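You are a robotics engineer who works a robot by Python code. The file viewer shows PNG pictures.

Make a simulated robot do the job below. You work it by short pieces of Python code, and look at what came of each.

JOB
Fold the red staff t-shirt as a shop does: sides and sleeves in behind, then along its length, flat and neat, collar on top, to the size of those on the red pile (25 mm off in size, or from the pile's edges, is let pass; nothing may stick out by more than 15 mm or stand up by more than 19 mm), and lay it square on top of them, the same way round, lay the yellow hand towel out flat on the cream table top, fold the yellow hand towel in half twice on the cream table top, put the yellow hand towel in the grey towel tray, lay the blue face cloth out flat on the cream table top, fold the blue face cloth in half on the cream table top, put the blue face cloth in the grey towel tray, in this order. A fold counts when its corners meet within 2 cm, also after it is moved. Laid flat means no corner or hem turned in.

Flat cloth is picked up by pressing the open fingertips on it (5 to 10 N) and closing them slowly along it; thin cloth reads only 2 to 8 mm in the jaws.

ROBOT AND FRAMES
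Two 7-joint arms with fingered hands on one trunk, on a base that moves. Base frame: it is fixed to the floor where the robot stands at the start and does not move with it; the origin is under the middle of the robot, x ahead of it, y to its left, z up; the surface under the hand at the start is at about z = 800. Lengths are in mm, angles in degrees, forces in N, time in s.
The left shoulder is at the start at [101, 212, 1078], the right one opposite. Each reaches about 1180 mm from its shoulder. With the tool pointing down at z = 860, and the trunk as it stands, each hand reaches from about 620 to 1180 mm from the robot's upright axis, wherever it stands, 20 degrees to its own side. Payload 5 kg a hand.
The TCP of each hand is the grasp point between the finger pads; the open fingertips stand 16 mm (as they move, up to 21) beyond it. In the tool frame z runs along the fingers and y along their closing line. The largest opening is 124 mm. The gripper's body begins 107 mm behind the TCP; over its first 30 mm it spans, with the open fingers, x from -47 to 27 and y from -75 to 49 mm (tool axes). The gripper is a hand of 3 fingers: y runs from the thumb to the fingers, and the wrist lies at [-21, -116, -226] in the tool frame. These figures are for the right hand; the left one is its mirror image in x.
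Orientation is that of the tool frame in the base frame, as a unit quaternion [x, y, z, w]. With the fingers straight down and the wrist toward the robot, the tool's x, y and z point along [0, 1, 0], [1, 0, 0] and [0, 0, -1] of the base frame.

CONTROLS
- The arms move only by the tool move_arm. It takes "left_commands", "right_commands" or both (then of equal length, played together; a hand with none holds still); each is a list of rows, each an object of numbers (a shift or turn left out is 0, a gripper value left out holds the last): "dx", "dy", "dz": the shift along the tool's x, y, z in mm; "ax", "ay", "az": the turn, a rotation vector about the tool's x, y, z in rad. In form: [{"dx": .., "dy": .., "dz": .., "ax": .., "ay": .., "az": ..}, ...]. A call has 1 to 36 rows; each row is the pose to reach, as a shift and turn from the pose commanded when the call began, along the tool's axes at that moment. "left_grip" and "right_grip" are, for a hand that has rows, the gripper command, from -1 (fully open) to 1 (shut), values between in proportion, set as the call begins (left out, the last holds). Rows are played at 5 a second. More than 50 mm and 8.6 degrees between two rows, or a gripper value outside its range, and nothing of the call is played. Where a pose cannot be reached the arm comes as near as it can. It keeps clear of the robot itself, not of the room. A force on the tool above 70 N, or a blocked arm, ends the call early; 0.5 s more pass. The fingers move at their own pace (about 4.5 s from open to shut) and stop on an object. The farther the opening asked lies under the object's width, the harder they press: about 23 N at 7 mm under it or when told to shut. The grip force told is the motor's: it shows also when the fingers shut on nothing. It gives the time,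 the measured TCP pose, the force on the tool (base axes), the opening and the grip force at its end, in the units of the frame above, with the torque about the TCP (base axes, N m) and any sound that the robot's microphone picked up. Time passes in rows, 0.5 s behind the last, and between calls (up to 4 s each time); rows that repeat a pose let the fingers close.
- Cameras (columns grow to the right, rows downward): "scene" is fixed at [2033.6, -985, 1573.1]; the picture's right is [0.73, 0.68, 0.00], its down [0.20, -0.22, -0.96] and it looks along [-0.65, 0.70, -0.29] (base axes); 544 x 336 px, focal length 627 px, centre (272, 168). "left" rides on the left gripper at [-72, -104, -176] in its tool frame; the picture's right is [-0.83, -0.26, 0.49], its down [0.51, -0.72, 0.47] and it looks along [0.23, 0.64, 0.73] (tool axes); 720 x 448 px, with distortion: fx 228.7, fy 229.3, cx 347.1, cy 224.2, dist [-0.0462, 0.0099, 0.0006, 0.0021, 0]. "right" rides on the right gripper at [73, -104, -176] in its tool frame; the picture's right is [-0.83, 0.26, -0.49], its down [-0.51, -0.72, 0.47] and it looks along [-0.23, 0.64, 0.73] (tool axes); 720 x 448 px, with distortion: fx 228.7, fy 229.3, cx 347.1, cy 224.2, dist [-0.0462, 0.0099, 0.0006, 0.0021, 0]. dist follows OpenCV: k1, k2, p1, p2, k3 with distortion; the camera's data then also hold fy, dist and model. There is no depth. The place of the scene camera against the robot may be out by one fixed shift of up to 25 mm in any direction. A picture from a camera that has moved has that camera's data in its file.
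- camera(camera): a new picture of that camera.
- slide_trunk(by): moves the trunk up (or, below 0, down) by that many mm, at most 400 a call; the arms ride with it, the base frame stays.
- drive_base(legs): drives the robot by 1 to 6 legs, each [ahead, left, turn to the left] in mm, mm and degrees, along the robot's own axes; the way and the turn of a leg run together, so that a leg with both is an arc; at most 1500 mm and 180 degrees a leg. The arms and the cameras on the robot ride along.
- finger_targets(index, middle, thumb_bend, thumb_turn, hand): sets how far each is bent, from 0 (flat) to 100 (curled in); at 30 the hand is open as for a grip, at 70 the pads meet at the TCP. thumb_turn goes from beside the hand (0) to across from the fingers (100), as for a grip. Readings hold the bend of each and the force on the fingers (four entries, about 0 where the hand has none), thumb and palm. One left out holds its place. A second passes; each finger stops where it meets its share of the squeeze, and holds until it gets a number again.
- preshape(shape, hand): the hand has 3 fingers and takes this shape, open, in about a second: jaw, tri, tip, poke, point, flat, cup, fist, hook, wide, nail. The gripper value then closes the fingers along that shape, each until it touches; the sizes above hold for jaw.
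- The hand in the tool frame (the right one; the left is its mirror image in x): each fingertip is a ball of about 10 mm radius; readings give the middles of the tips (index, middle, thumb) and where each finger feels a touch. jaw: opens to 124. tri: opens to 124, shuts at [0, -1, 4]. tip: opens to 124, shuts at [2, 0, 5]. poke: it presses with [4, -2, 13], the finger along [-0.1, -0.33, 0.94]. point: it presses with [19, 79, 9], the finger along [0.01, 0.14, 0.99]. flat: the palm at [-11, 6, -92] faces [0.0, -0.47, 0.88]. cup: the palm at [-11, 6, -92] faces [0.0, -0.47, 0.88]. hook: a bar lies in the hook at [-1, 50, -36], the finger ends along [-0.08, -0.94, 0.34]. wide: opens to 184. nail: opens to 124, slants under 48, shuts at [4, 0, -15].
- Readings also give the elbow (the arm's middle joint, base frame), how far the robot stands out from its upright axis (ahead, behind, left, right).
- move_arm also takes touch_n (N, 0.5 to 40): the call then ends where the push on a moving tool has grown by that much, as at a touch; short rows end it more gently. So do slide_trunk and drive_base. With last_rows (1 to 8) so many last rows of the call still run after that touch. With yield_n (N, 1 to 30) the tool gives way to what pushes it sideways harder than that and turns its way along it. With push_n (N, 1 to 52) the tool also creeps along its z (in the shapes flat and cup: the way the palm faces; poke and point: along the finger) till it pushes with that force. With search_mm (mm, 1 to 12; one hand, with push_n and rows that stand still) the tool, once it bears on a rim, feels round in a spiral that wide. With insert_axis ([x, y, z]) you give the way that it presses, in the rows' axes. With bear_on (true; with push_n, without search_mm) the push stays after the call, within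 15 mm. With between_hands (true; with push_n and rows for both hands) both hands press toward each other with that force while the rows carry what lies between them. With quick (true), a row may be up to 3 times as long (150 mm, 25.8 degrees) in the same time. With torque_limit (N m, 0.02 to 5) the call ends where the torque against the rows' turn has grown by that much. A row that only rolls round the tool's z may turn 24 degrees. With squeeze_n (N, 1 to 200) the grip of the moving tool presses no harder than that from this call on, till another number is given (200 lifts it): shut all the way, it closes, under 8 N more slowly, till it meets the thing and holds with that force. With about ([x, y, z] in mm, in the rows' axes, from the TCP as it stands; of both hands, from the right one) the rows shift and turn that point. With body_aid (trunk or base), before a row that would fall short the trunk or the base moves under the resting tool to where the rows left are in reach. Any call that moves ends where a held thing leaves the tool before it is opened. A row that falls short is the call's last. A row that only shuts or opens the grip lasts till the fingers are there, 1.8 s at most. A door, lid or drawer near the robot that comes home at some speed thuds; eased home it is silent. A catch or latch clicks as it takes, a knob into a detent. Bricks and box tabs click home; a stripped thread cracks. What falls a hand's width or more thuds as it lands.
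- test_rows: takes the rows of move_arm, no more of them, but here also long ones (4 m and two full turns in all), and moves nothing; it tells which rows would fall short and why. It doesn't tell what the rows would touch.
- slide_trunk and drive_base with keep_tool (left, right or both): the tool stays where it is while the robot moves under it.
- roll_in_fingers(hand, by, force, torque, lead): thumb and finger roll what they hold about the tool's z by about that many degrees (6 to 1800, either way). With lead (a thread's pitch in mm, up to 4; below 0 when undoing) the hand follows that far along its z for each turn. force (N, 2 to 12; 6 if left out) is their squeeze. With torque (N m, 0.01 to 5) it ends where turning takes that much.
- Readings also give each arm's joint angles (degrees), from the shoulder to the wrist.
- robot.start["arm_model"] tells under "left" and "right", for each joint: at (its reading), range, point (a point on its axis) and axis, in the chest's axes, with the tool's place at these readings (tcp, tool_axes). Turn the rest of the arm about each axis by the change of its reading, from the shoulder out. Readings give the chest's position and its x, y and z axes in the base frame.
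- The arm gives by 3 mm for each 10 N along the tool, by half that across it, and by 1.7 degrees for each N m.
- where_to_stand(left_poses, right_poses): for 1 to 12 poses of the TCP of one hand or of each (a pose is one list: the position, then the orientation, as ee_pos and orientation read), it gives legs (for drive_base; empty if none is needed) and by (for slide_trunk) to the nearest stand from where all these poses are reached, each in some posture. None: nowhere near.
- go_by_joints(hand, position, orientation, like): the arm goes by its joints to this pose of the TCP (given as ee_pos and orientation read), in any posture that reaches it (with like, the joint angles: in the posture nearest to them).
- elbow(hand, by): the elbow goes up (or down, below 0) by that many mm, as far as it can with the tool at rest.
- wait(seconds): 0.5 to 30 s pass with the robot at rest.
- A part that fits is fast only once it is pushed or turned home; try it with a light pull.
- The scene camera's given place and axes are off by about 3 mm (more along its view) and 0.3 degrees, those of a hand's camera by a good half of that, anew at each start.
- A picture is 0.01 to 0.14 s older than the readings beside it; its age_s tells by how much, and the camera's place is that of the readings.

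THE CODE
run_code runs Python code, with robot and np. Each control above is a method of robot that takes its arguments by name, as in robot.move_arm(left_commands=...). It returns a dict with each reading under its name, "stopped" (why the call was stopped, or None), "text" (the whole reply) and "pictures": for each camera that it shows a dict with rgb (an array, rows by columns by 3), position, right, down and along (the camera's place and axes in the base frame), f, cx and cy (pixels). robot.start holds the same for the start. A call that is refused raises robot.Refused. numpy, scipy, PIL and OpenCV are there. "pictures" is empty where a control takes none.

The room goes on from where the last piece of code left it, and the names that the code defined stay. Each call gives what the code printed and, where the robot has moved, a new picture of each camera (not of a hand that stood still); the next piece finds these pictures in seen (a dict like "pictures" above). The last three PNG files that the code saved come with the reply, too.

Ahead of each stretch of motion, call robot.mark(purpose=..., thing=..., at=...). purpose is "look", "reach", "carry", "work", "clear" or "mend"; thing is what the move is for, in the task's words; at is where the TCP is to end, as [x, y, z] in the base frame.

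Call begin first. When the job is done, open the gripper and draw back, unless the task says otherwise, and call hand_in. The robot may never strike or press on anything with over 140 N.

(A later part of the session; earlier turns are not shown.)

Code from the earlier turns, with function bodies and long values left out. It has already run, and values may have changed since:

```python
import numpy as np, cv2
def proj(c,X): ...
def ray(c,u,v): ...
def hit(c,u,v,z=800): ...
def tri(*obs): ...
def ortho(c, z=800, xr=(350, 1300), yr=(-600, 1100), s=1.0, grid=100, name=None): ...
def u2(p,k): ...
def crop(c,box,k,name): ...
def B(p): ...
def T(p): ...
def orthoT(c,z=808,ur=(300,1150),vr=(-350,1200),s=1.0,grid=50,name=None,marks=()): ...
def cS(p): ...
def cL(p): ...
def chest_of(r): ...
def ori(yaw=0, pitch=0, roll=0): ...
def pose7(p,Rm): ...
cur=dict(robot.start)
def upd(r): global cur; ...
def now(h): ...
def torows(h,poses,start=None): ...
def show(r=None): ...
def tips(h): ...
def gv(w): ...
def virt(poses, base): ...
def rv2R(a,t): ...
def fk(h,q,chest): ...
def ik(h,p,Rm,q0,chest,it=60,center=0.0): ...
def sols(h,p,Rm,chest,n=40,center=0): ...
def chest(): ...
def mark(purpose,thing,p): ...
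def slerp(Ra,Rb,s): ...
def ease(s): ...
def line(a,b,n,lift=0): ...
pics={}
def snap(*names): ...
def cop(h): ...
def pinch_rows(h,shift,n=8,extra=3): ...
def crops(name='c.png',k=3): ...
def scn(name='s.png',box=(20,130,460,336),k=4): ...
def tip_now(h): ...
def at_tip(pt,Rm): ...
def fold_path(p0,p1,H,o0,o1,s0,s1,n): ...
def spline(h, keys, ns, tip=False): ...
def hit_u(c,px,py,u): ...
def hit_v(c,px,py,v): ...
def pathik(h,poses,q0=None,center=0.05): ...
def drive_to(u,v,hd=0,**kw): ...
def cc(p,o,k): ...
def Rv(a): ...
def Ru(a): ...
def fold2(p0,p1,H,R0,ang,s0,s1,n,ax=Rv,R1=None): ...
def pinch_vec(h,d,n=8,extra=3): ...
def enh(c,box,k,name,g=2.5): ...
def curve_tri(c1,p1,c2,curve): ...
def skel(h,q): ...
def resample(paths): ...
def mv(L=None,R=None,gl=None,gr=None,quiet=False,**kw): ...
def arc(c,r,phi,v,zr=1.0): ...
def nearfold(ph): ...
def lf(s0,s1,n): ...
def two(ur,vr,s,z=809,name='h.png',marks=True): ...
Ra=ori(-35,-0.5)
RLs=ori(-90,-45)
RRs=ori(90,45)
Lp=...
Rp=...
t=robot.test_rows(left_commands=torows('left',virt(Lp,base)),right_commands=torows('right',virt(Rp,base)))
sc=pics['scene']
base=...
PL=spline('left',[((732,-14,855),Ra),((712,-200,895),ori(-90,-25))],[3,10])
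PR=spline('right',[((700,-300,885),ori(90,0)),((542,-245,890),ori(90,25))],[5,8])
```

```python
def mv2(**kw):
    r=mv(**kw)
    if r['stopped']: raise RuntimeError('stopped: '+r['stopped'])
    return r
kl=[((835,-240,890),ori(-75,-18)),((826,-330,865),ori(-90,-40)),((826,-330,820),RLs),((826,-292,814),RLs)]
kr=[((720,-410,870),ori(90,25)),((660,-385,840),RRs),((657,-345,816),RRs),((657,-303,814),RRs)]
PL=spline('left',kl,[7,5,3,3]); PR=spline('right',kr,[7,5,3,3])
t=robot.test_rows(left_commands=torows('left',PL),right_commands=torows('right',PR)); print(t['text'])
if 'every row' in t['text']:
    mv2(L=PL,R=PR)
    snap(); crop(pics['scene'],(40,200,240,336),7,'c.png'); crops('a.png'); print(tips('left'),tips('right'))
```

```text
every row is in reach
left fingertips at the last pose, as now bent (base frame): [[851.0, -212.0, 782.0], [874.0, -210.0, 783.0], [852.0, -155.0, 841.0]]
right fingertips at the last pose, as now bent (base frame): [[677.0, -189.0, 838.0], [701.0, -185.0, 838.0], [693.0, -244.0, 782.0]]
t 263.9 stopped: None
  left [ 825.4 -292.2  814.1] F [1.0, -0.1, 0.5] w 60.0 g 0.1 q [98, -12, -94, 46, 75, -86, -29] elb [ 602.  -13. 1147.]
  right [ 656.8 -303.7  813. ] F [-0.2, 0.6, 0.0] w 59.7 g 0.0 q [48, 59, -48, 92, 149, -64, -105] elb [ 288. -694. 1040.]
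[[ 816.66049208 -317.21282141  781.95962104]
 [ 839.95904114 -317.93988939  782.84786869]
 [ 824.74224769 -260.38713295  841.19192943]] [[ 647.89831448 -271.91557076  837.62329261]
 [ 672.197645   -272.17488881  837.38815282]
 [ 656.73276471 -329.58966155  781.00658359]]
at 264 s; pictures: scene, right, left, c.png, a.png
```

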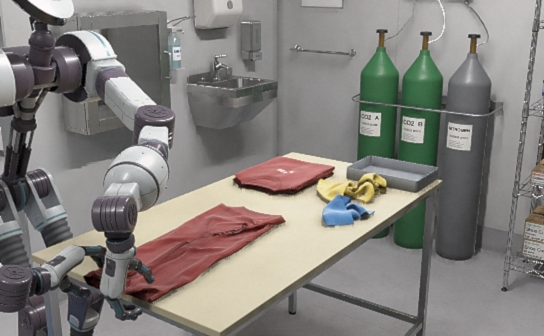

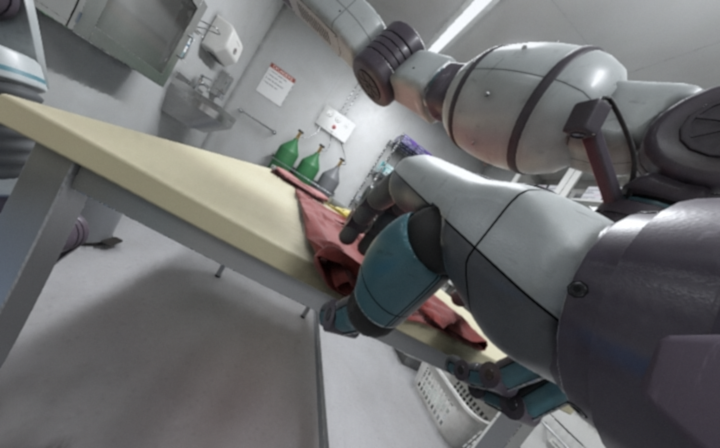

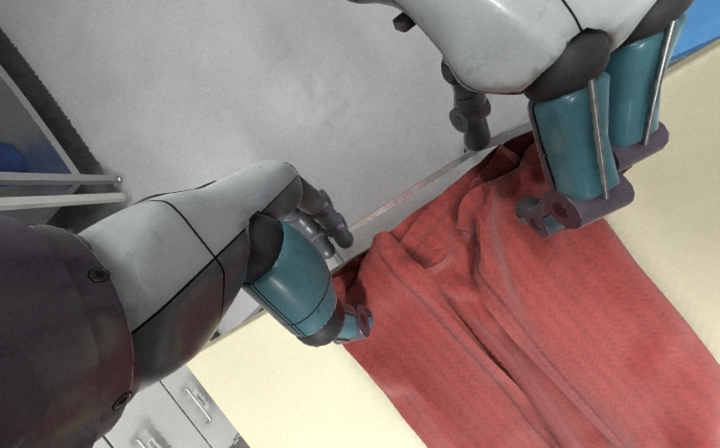

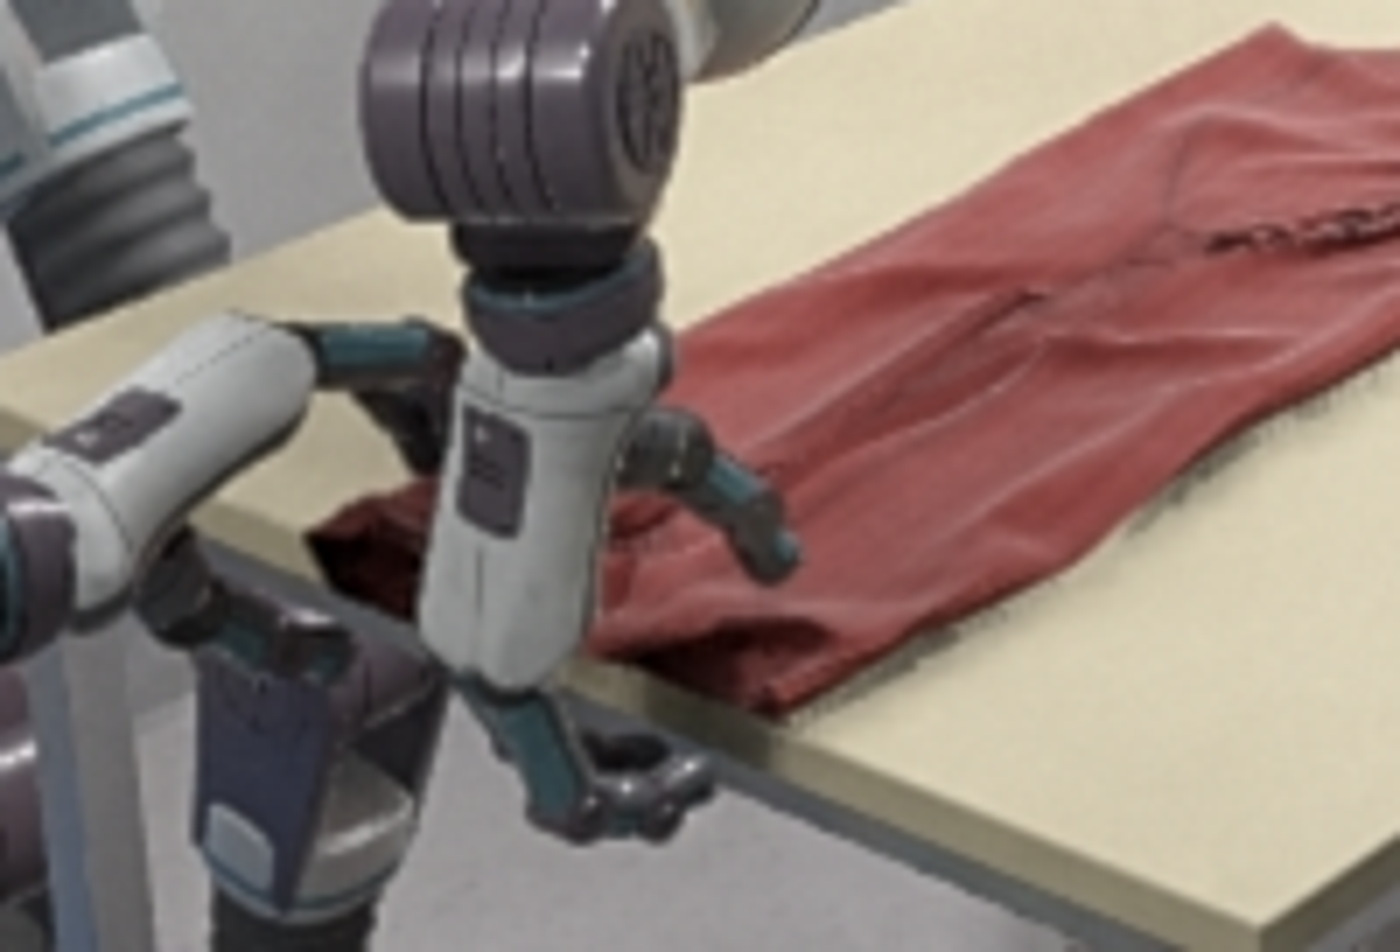

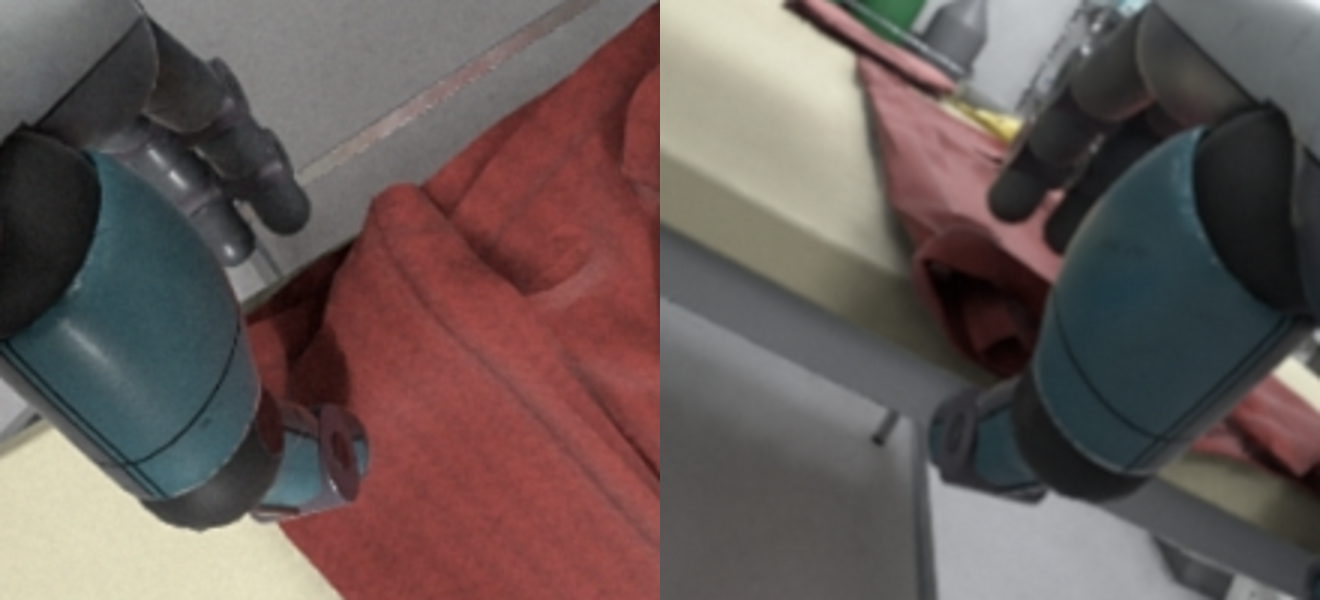

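```python
pl,_=now('left'); pr,_=now('right')
mv2(L=spline('left',[(pl+[0,0,-24],RLs)],[4]),R=spline('right',[(pr+[0,0,-20.5],RRs)],[4]))
pl,_=now('left'); pr,_=now('right')
mv2(L=spline('left',[(pl+[-2,-33,-0.5],RLs)],[5]),R=spline('right',[(pr+[-2,-20,-0.5],RRs)],[5]))
snap(); crop(pics['scene'],(40,200,240,336),7,'c.png'); crops('a.png'); print(tips('left'),tips('right'))
orthoT(pics['left'],805,(560,900),(-380,-180),3,name='o.png',marks=list(tips('left'))+list(tips('right')))
```

```text
t 265.2 stopped: None
  left [ 825.7 -292.7  790.5] F [1.3, -0.7, 2.9] w 61.2 g 0.0 q [97, -13, -95, 44, 74, -84, -30] elb [ 597.  -18. 1134.]
  right [ 657.  -303.1  793.1] F [-0.1, 0.4, 0.4] w 59.7 g 0.1 q [45, 57, -44, 90, 146, -65, -105] elb [ 283. -682. 1017.]
t 266.5 stopped: None
  left [ 823.6 -324.7  789.9] F [1.0, 1.0, 3.4] w 60.4 g 0.0 q [96, -19, -94, 35, 74, -84, -33] elb [ 579.  -64. 1135.]
  right [ 655.4 -322.9  792.9] F [-0.4, 1.0, 0.2] w 59.7 g 0.0 q [44, 57, -43, 89, 147, -68, -106] elb [ 279. -686. 1021.]
[[ 815.0616405  -350.02241138  757.92594323]
 [ 838.36662983 -350.53564989  758.79430847]
 [ 823.19557544 -293.32107408  816.36914172]] [[ 646.59547944 -291.24915441  817.76783841]
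 [ 670.89356218 -291.51524348  817.43261892]
 [ 655.17947266 -348.55250331  760.73765987]]
at 267 s; pictures: scene, right, left, c.png, a.png, o.png
```

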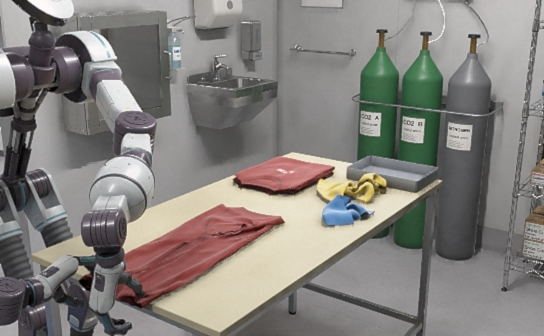

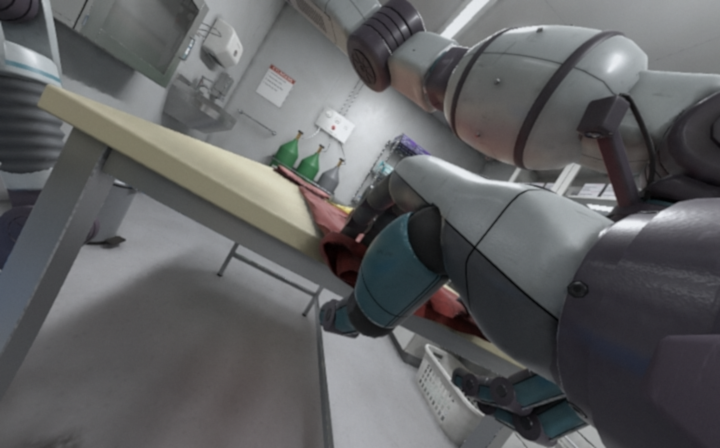

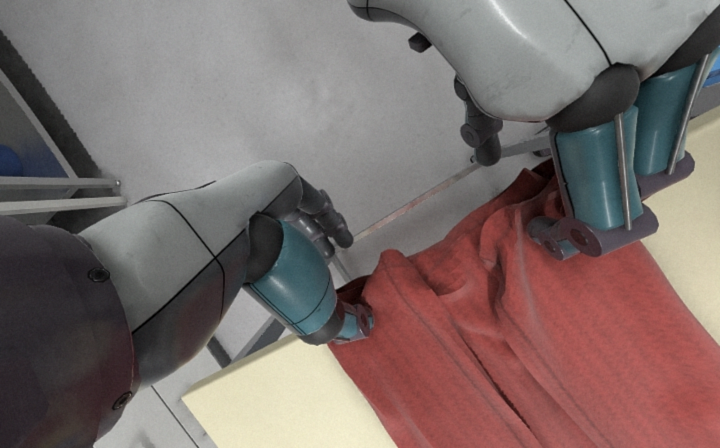

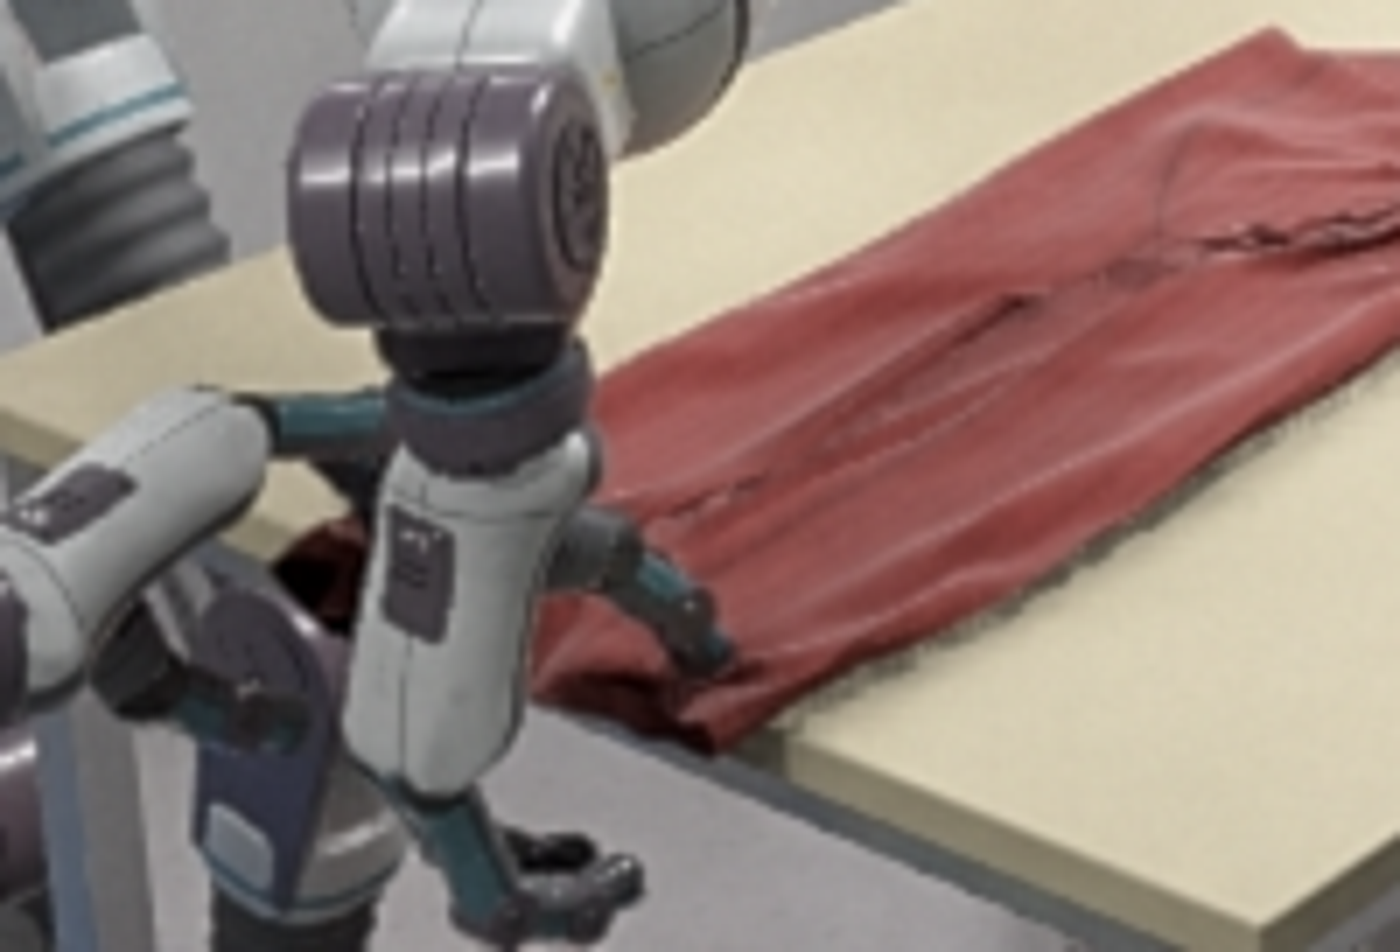

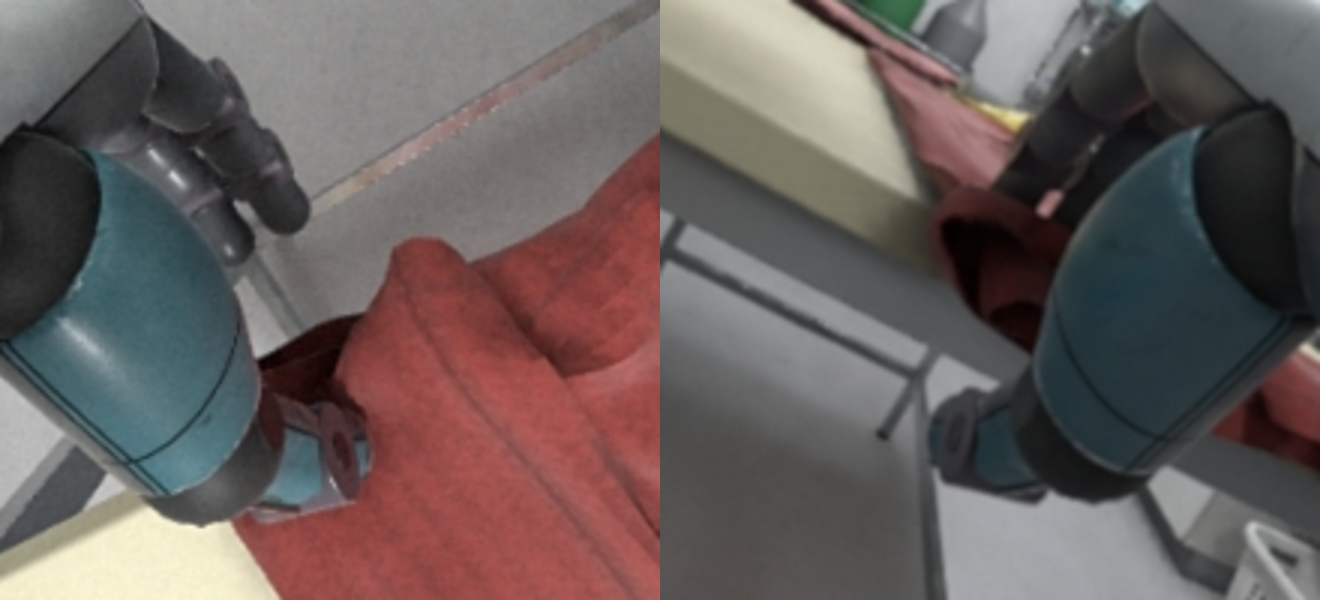

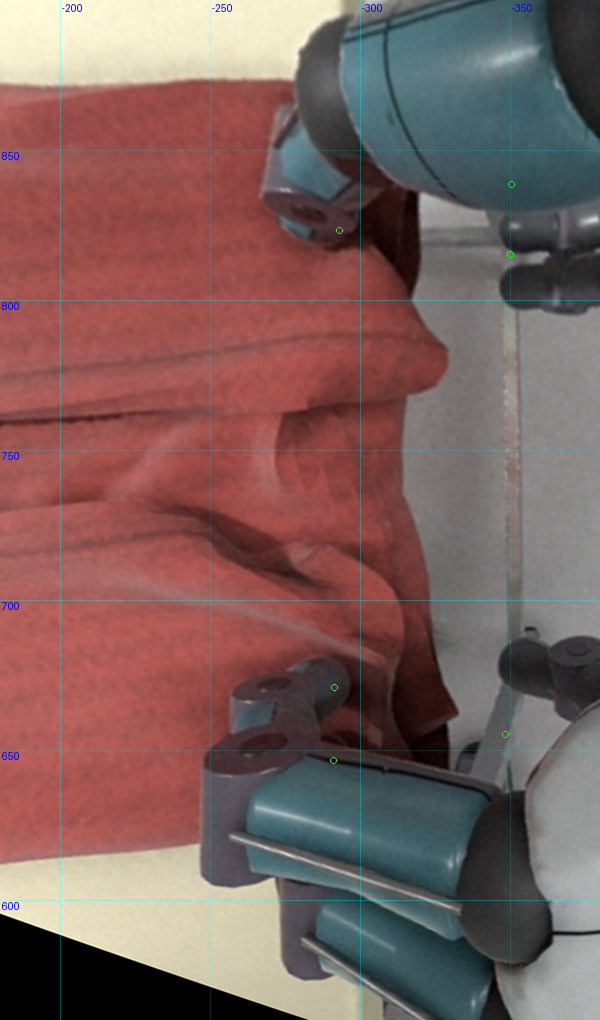

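```python
crop(pics['right'],(300,210,500,350),6,'a.png')
crop(pics['left'],(320,150,580,360),5,'b.png')
def hitv(c,px,py,v):
    d=T(ray(c,px,py)); p=T(c['position']); return (p+d*(v-p[1])/d[1]).round(0)
for px in [(350,286),(335,277),(323,250),(480,333),(470,330)]:
    print(px,[hitv(pics['right'],*px,v) for v in (-310,-325)])
print(T(pics['left']['position']),T(pics['right']['position']))
```

```text
(350, 286) [array([ 670., -310.,  779.]), array([ 664., -325.,  783.])]
(335, 277) [array([ 652., -310.,  780.]), array([ 647., -325.,  784.])]
(323, 250) [array([ 627., -310.,  797.]), array([ 624., -325.,  801.])]
(480, 333) [array([ 843., -310.,  801.]), array([ 824., -325.,  804.])]
(470, 330) [array([ 827., -310.,  798.]), array([ 810., -325.,  801.])]
[ 752.17688698 -375.43316409  989.        ] [ 583.62167965 -520.85428389  843.8       ]
at 267 s; pictures: a.png, b.png
```

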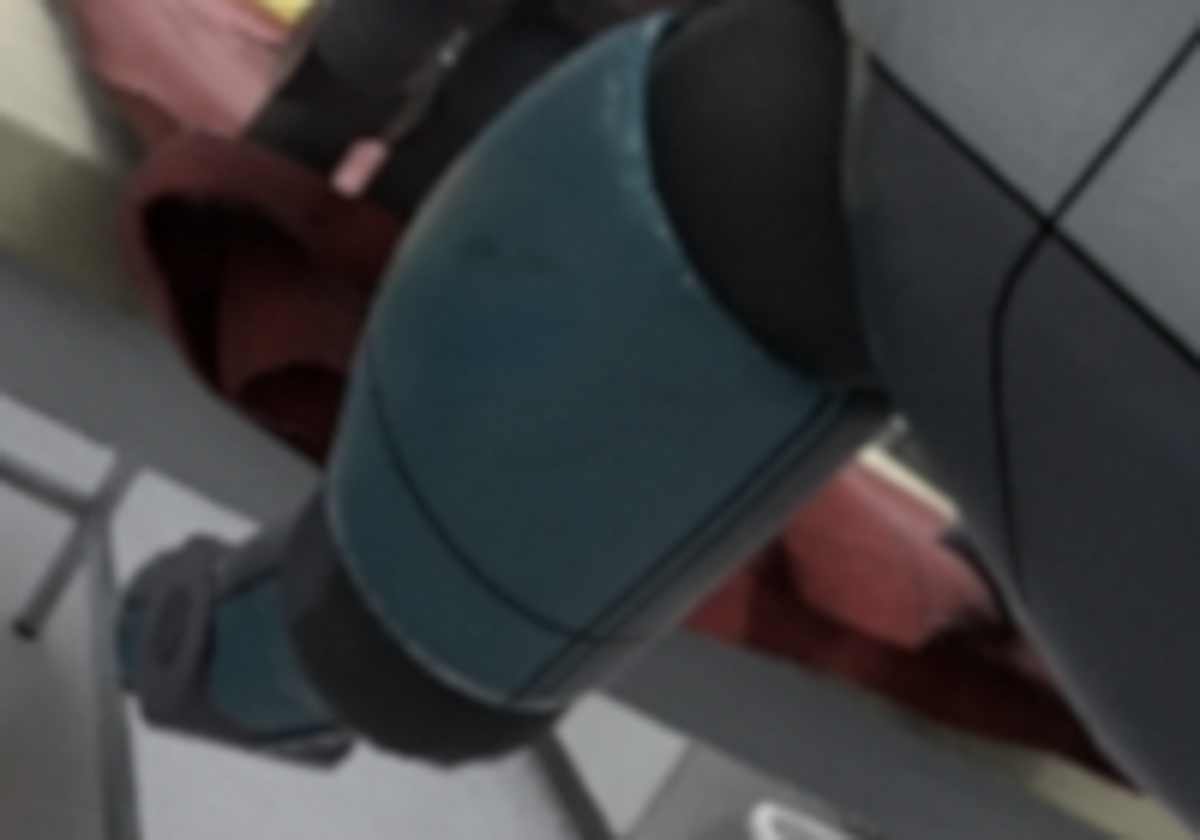

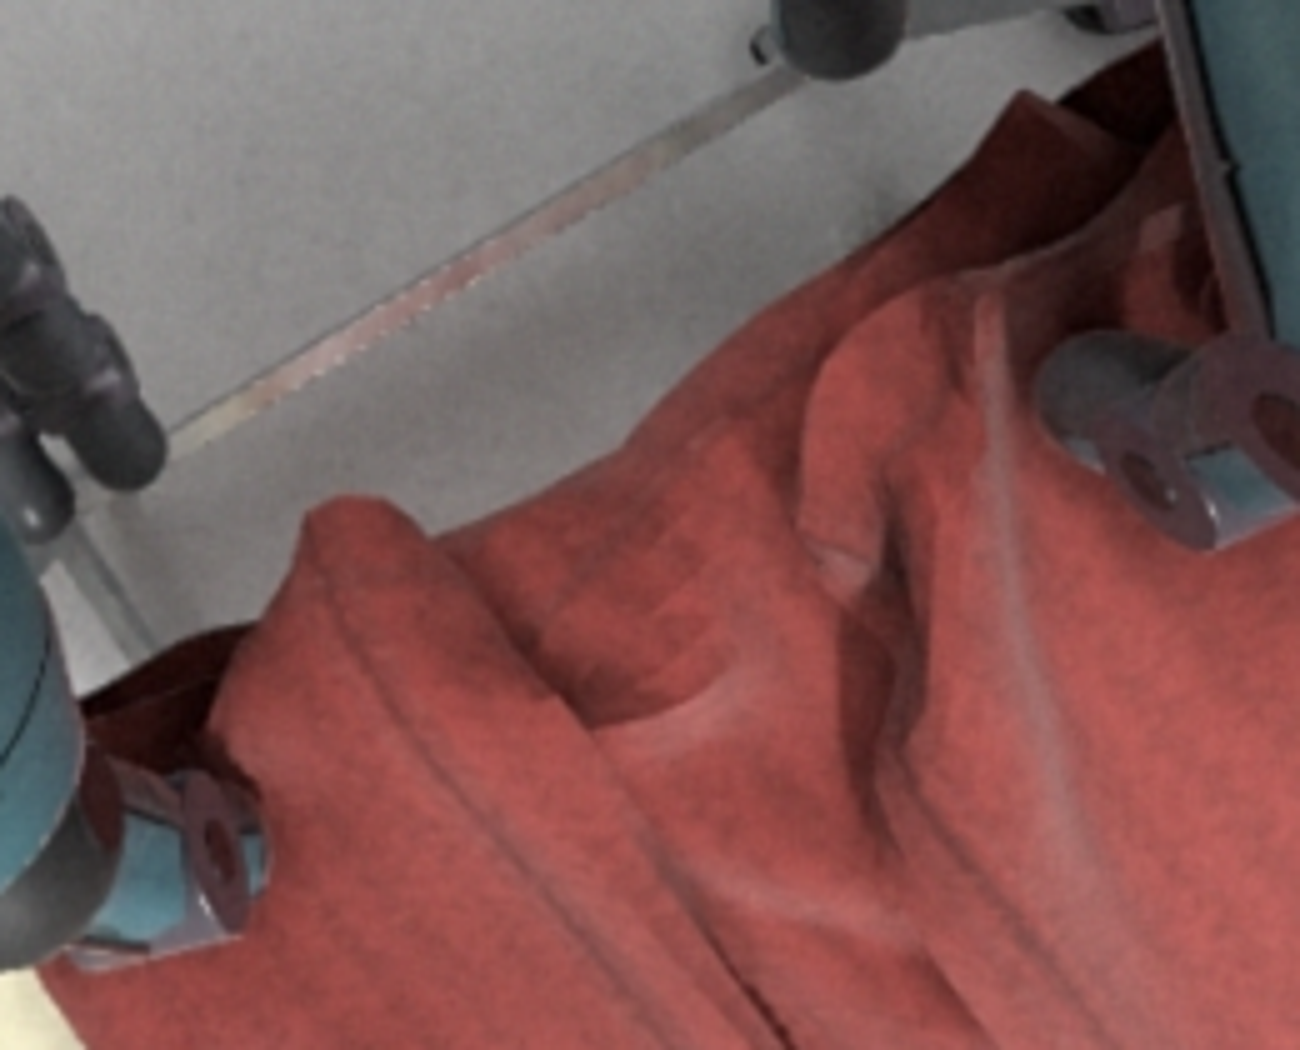

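```python
def tcp_from_inner(h,u,I,th,w):
    t=np.radians(th); y=np.array([np.cos(t),np.sin(t)]); z=np.array([np.sin(t),-np.cos(t)])
    q=np.array(I)-(w/2+10.5)*y-(4.7 if h=='right' else 3.5)*z
    return (np.array([u,q[0],q[1]]),ori(90,th) if h=='right' else ori(-90,-th))
print(tcp_from_inner('left',823.6,(-293.3,816.4),45,60.4)[0],tcp_from_inner('right',655.4,(-291.3,817.6),45,59.7)[0])
PL=[];PR=[]
for i in range(1,15):
    w=max(3,60-5.6*i); k=min(1,i/3)
    PL.append(tcp_from_inner('left',823.6,(-293.3-3*k,816.4+1.5*k+0.5),45,w))
    PR.append(tcp_from_inner('right',655.4,(-291.3-5*k,817.6+1.5*k),45+15*k,w))
t=robot.test_rows(left_commands=torows('left',PL),right_commands=torows('right',PR)); print(t['text'])
if 'every row' in t['text']:
    mv2(L=PL,R=PR,gl=1,gr=1,squeeze_n=12)
    snap(); crop(pics['scene'],(40,200,240,336),7,'c.png'); crop(pics['right'],(300,210,500,350),6,'a.png'); crop(pics['left'],(320,150,580,360),5,'b.png'); print(tips('left'),tips('right'))
```

```text
[ 823.6        -324.55411973  790.09562774] [ 655.4        -323.15516049  792.39164325]
every row is in reach
left fingertips at the last pose, as now bent (base frame): [[851.0, -228.0, 780.0], [874.0, -225.0, 781.0], [852.0, -171.0, 838.0]]
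right fingertips at the last pose, as now bent (base frame): [[676.0, -199.0, 843.0], [700.0, -196.0, 843.0], [691.0, -239.0, 773.0]]
t 270.2 stopped: None
  left [ 823.9 -307.8  811.6] F [1.1, -0.1, 0.3] w 12.3 g 0.1 q [97, -15, -93, 43, 74, -86, -30] elb [ 596.  -31. 1143.]
  right [ 655.4 -307.   812. ] F [-0.4, 1.0, 3.8] w 0.0 g 11.7 q [35, 45, -25, 83, 146, -80, -104] elb [ 255. -625.  938.]
[[ 816.21196275 -305.66396768  807.51784239]
 [ 838.70110818 -307.505029    805.95937166]
 [ 824.55955613 -284.38020028  830.87761401]] [[ 646.91944825 -298.1328139   817.34346297]
 [ 671.21704273 -297.8289559   817.61654343]
 [ 655.48928169 -309.91432049  799.04690435]]
at 270 s; pictures: scene, right, left, c.png, a.png, b.png
```

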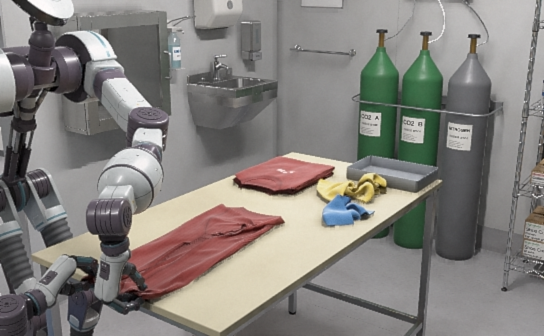

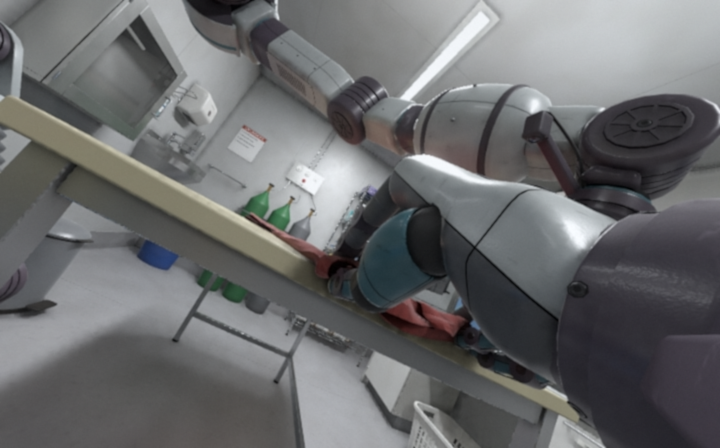

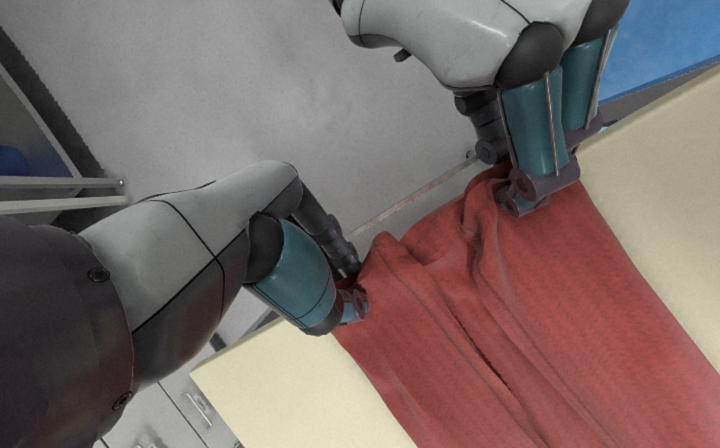

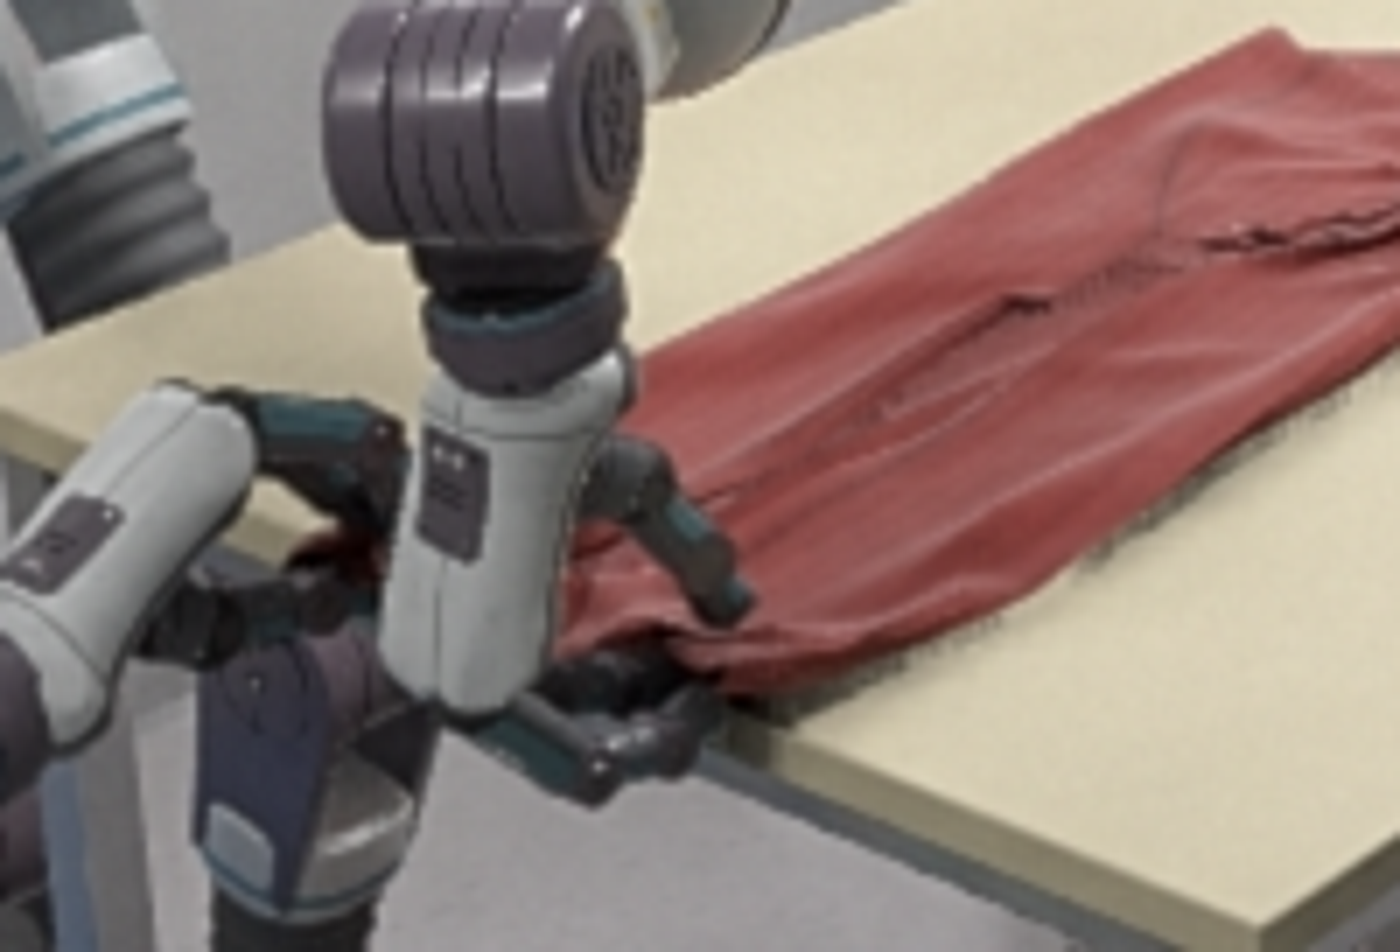

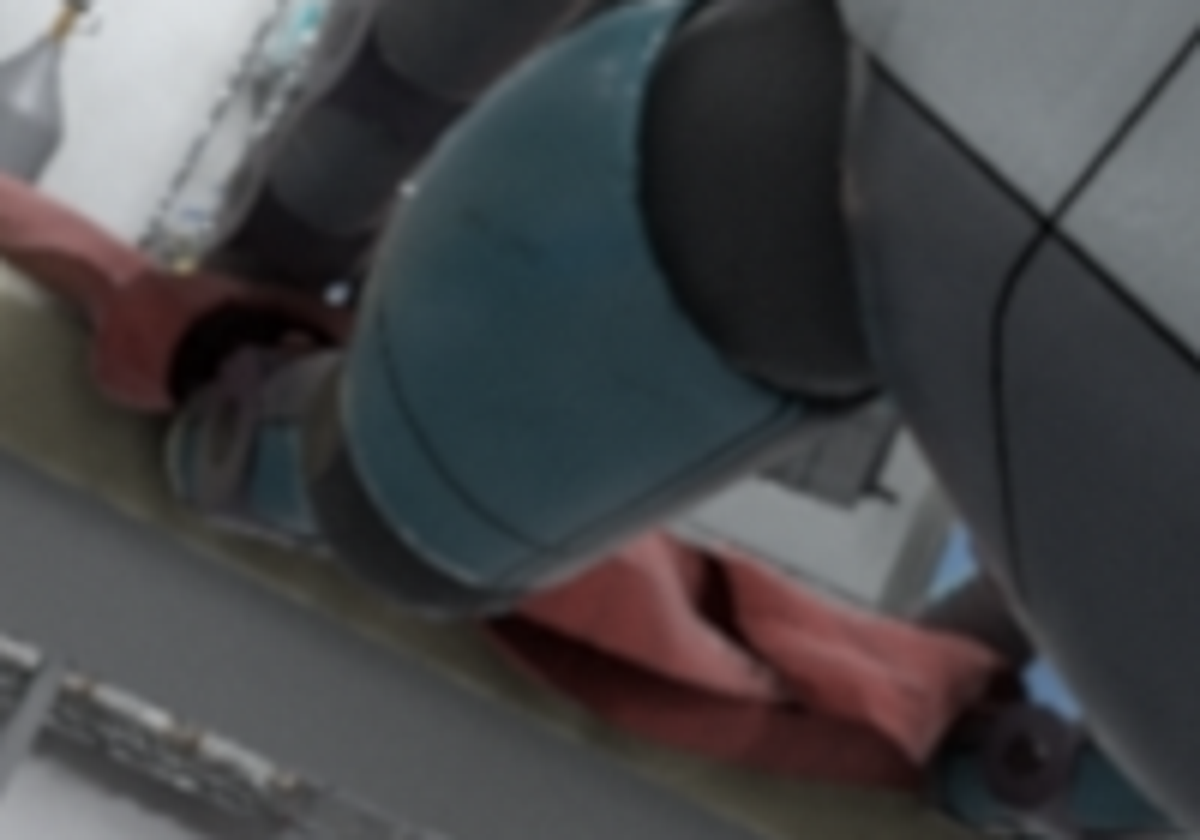

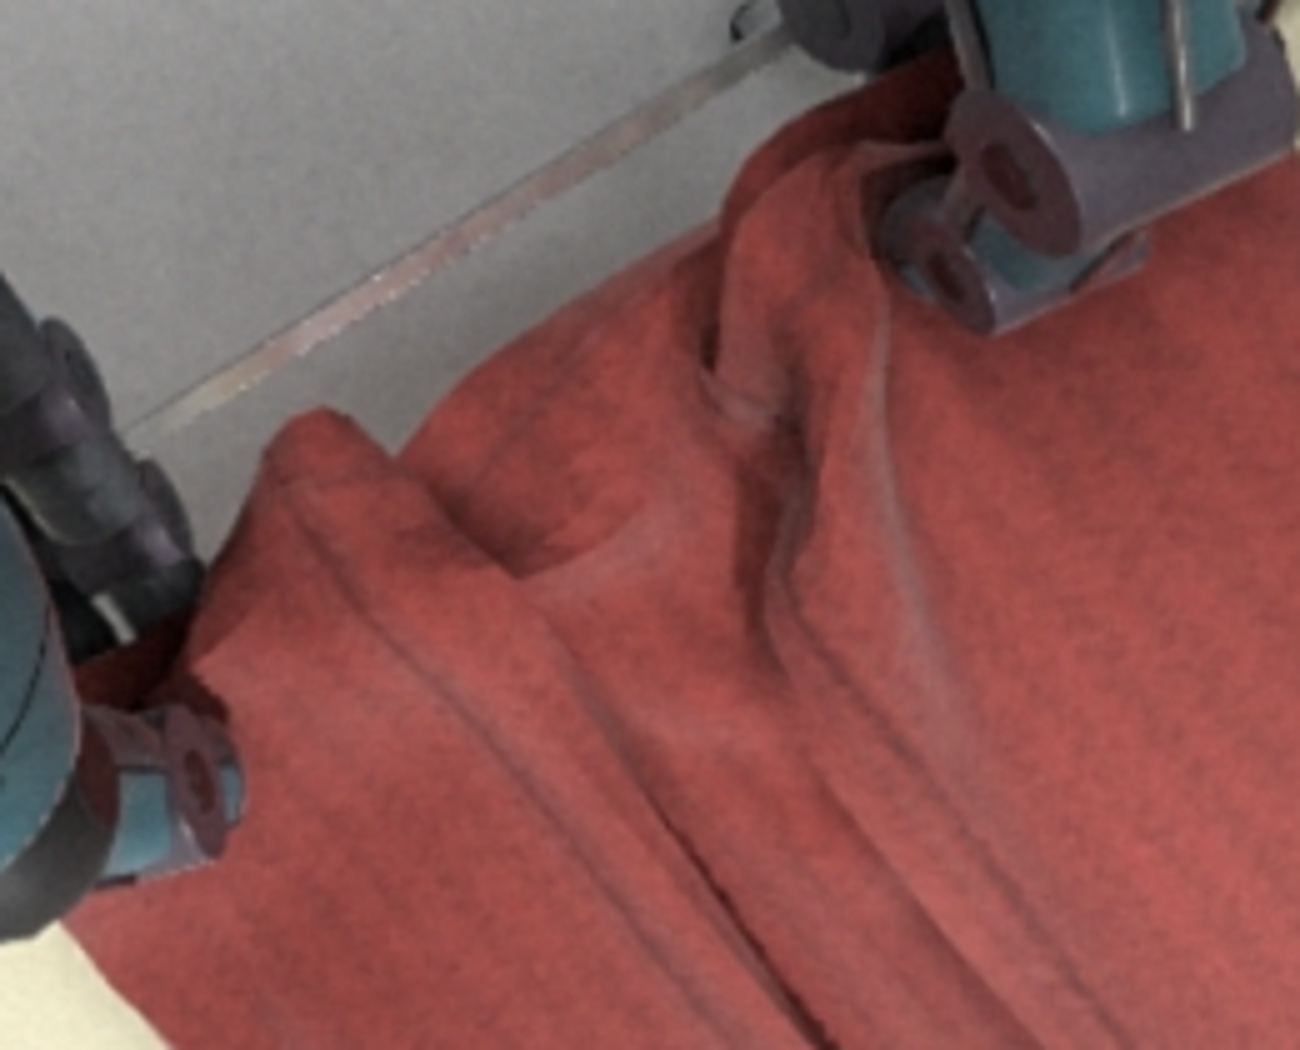

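```python
pl,Rl=now('left')
mv2(L=[(pl+[0,1,2],Rl),(pl+[0,3,4],Rl),(pl+[0,4,5],Rl),(pl+[0,4,5],Rl),(pl+[0,4,5],Rl)],gl=1,squeeze_n=12)
snap(); crop(pics['scene'],(80,250,200,336),10,'c.png'); crop(pics['left'],(300,200,440,360),6,'b.png'); print(tips('left'),[ (k,cur[k]) for k in cur if k.startswith('left') and ('force' in k or 'touch' in k or 'bend' in k)])
```

```text
t 272.8 stopped: None
  left [ 823.9 -303.5  816.9] F [0.8, -0.1, 0.8] w 0.0 g 12.0 q [98, -14, -93, 44, 74, -86, -30] elb [ 599.  -23. 1145.]
  right [ 655.4 -307.   812. ] F [-0.4, 1.0, 3.6] w 0.0 g 12.7 q [35, 45, -25, 83, 146, -80, -104] elb [ 255. -625.  938.]
[[ 815.35057385 -301.90708919  811.54370163]
 [ 838.64930289 -301.72367105  810.98193417]
 [ 823.80832472 -287.2905216   826.02618768]] [('left_contact_force', [0.8, -0.1, 0.8]), ('left_grip_force', 12.0), ('left_bend', [70.0, 71.0, 68.0, 100.0]), ('left_finger forces', [0.0, 0.1, 0.0, 0.0, 0.1, 0.0]), ('left_mean force', [1.1, -0.13, 0.73]), ('left_touch', [None, [10.8, 0.4, 16.6], None])]
at 273 s; pictures: scene, left, c.png, b.png
```

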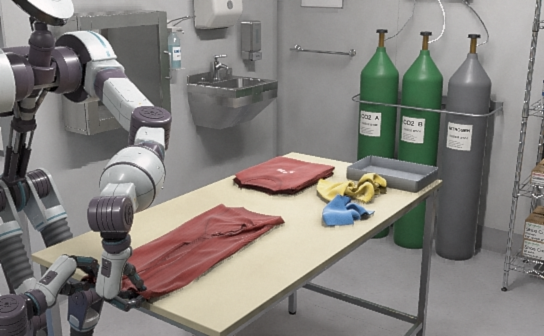

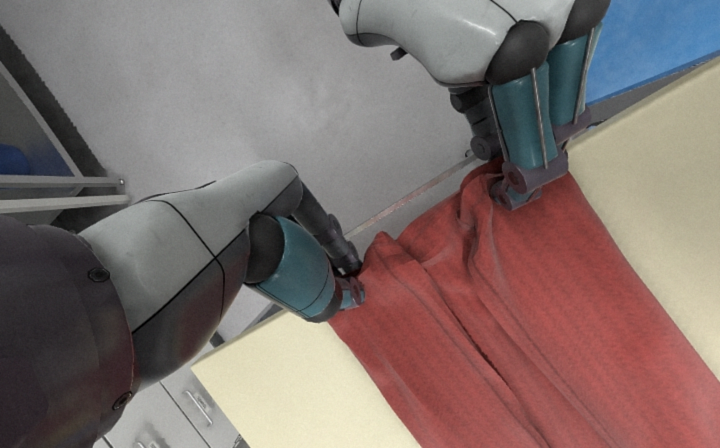

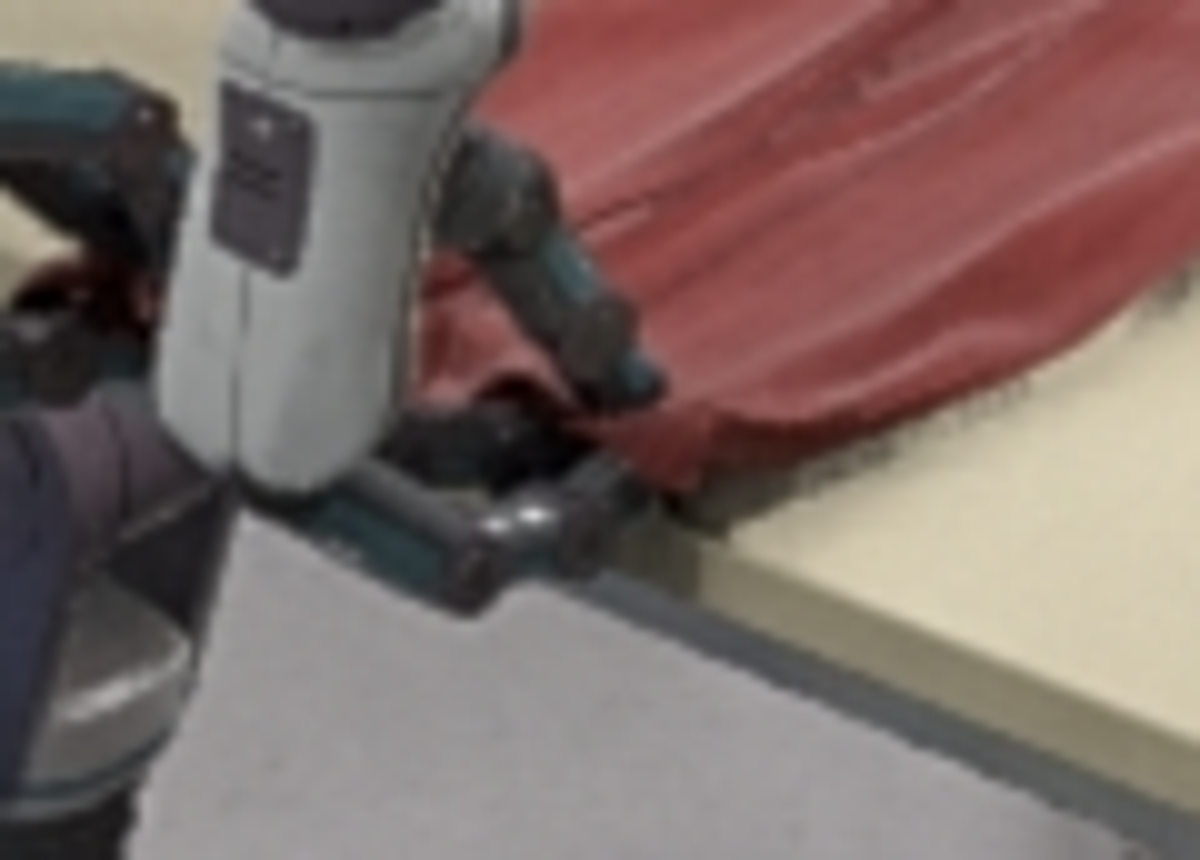

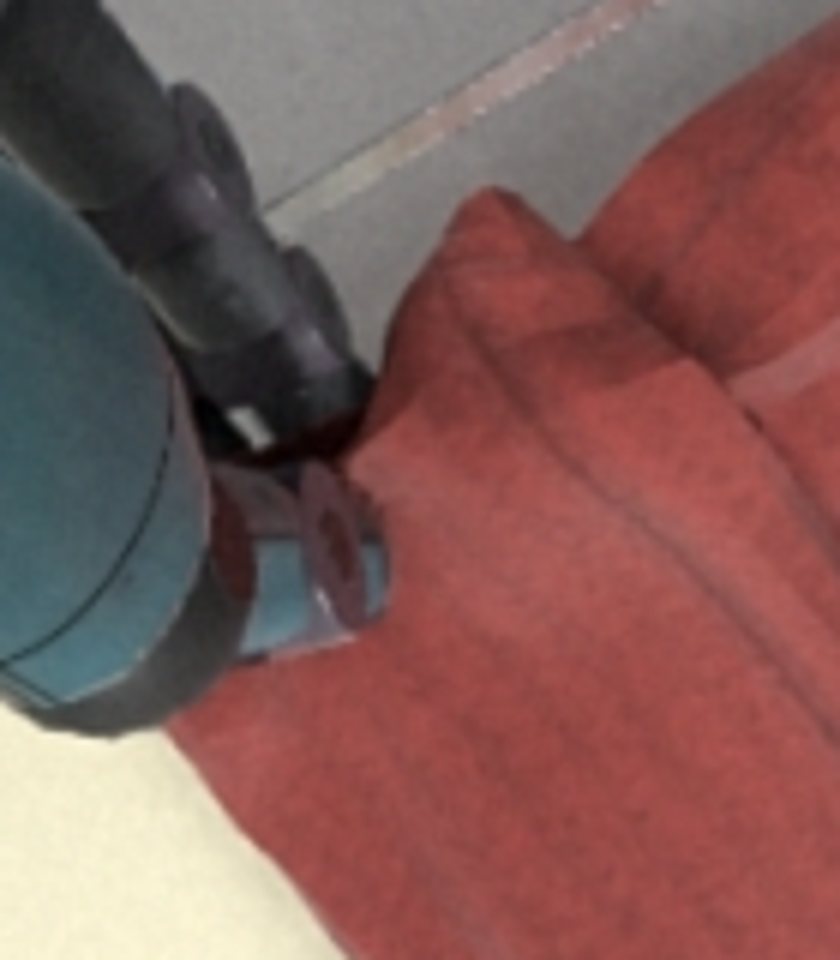

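```python
l0=tip_now('left'); r0=tip_now('right'); print(l0,r0)
Rl0=now('left')[1]; Rr0=now('right')[1]
orthoT(pics['scene'],809,(500,950),(-350,450),1.7,name='o.png')
l1=np.array([783,290,836.]); r1=np.array([606,286,836.])
def lf(s0,s1,n): return fold2(l0,l1,265,Rl0,0,s0,s1,n,R1=ori(-86,40)),fold2(r0,r1,265,Rr0,0,s0,s1,n,R1=ori(94,-40))
PL,PR=lf(0,1,30)
t=robot.test_rows(left_commands=torows('left',PL),right_commands=torows('right',PR)); print(t['text'])
mark('work','red staff t-shirt: fold along its length',(783,298,845))
PL,PR=lf(0,0.25,11)
mv2(L=PL,R=PR)
snap(); crop(pics['scene'],(40,130,320,310),5,'c.png')
```

```text
[ 823.84956949 -295.00003542  808.37989358] [ 655.40256001 -296.56180313  806.01596681]
every row is in reach
left fingertips at the last pose, as now bent (base frame): [[732.0, 385.0, 846.0], [755.0, 390.0, 844.0], [737.0, 404.0, 832.0]]
right fingertips at the last pose, as now bent (base frame): [[555.0, 370.0, 834.0], [579.0, 374.0, 834.0], [566.0, 355.0, 849.0]]
t 275.6 stopped: None
  left [ 816.8 -202.3 1011.1] F [0.3, -0.2, -0.2] w 0.0 g 11.5 q [105, 13, -78, 82, 84, -86, -22] elb [ 631.  202. 1207.]
  right [ 647.6 -205.1 1006.8] F [0.1, 0.5, -0.4] w 0.0 g 11.8 q [54, 58, -35, 116, 125, -58, -64] elb [ 322. -690. 1052.]
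at 276 s; pictures: scene, right, left, o.png, c.png
```

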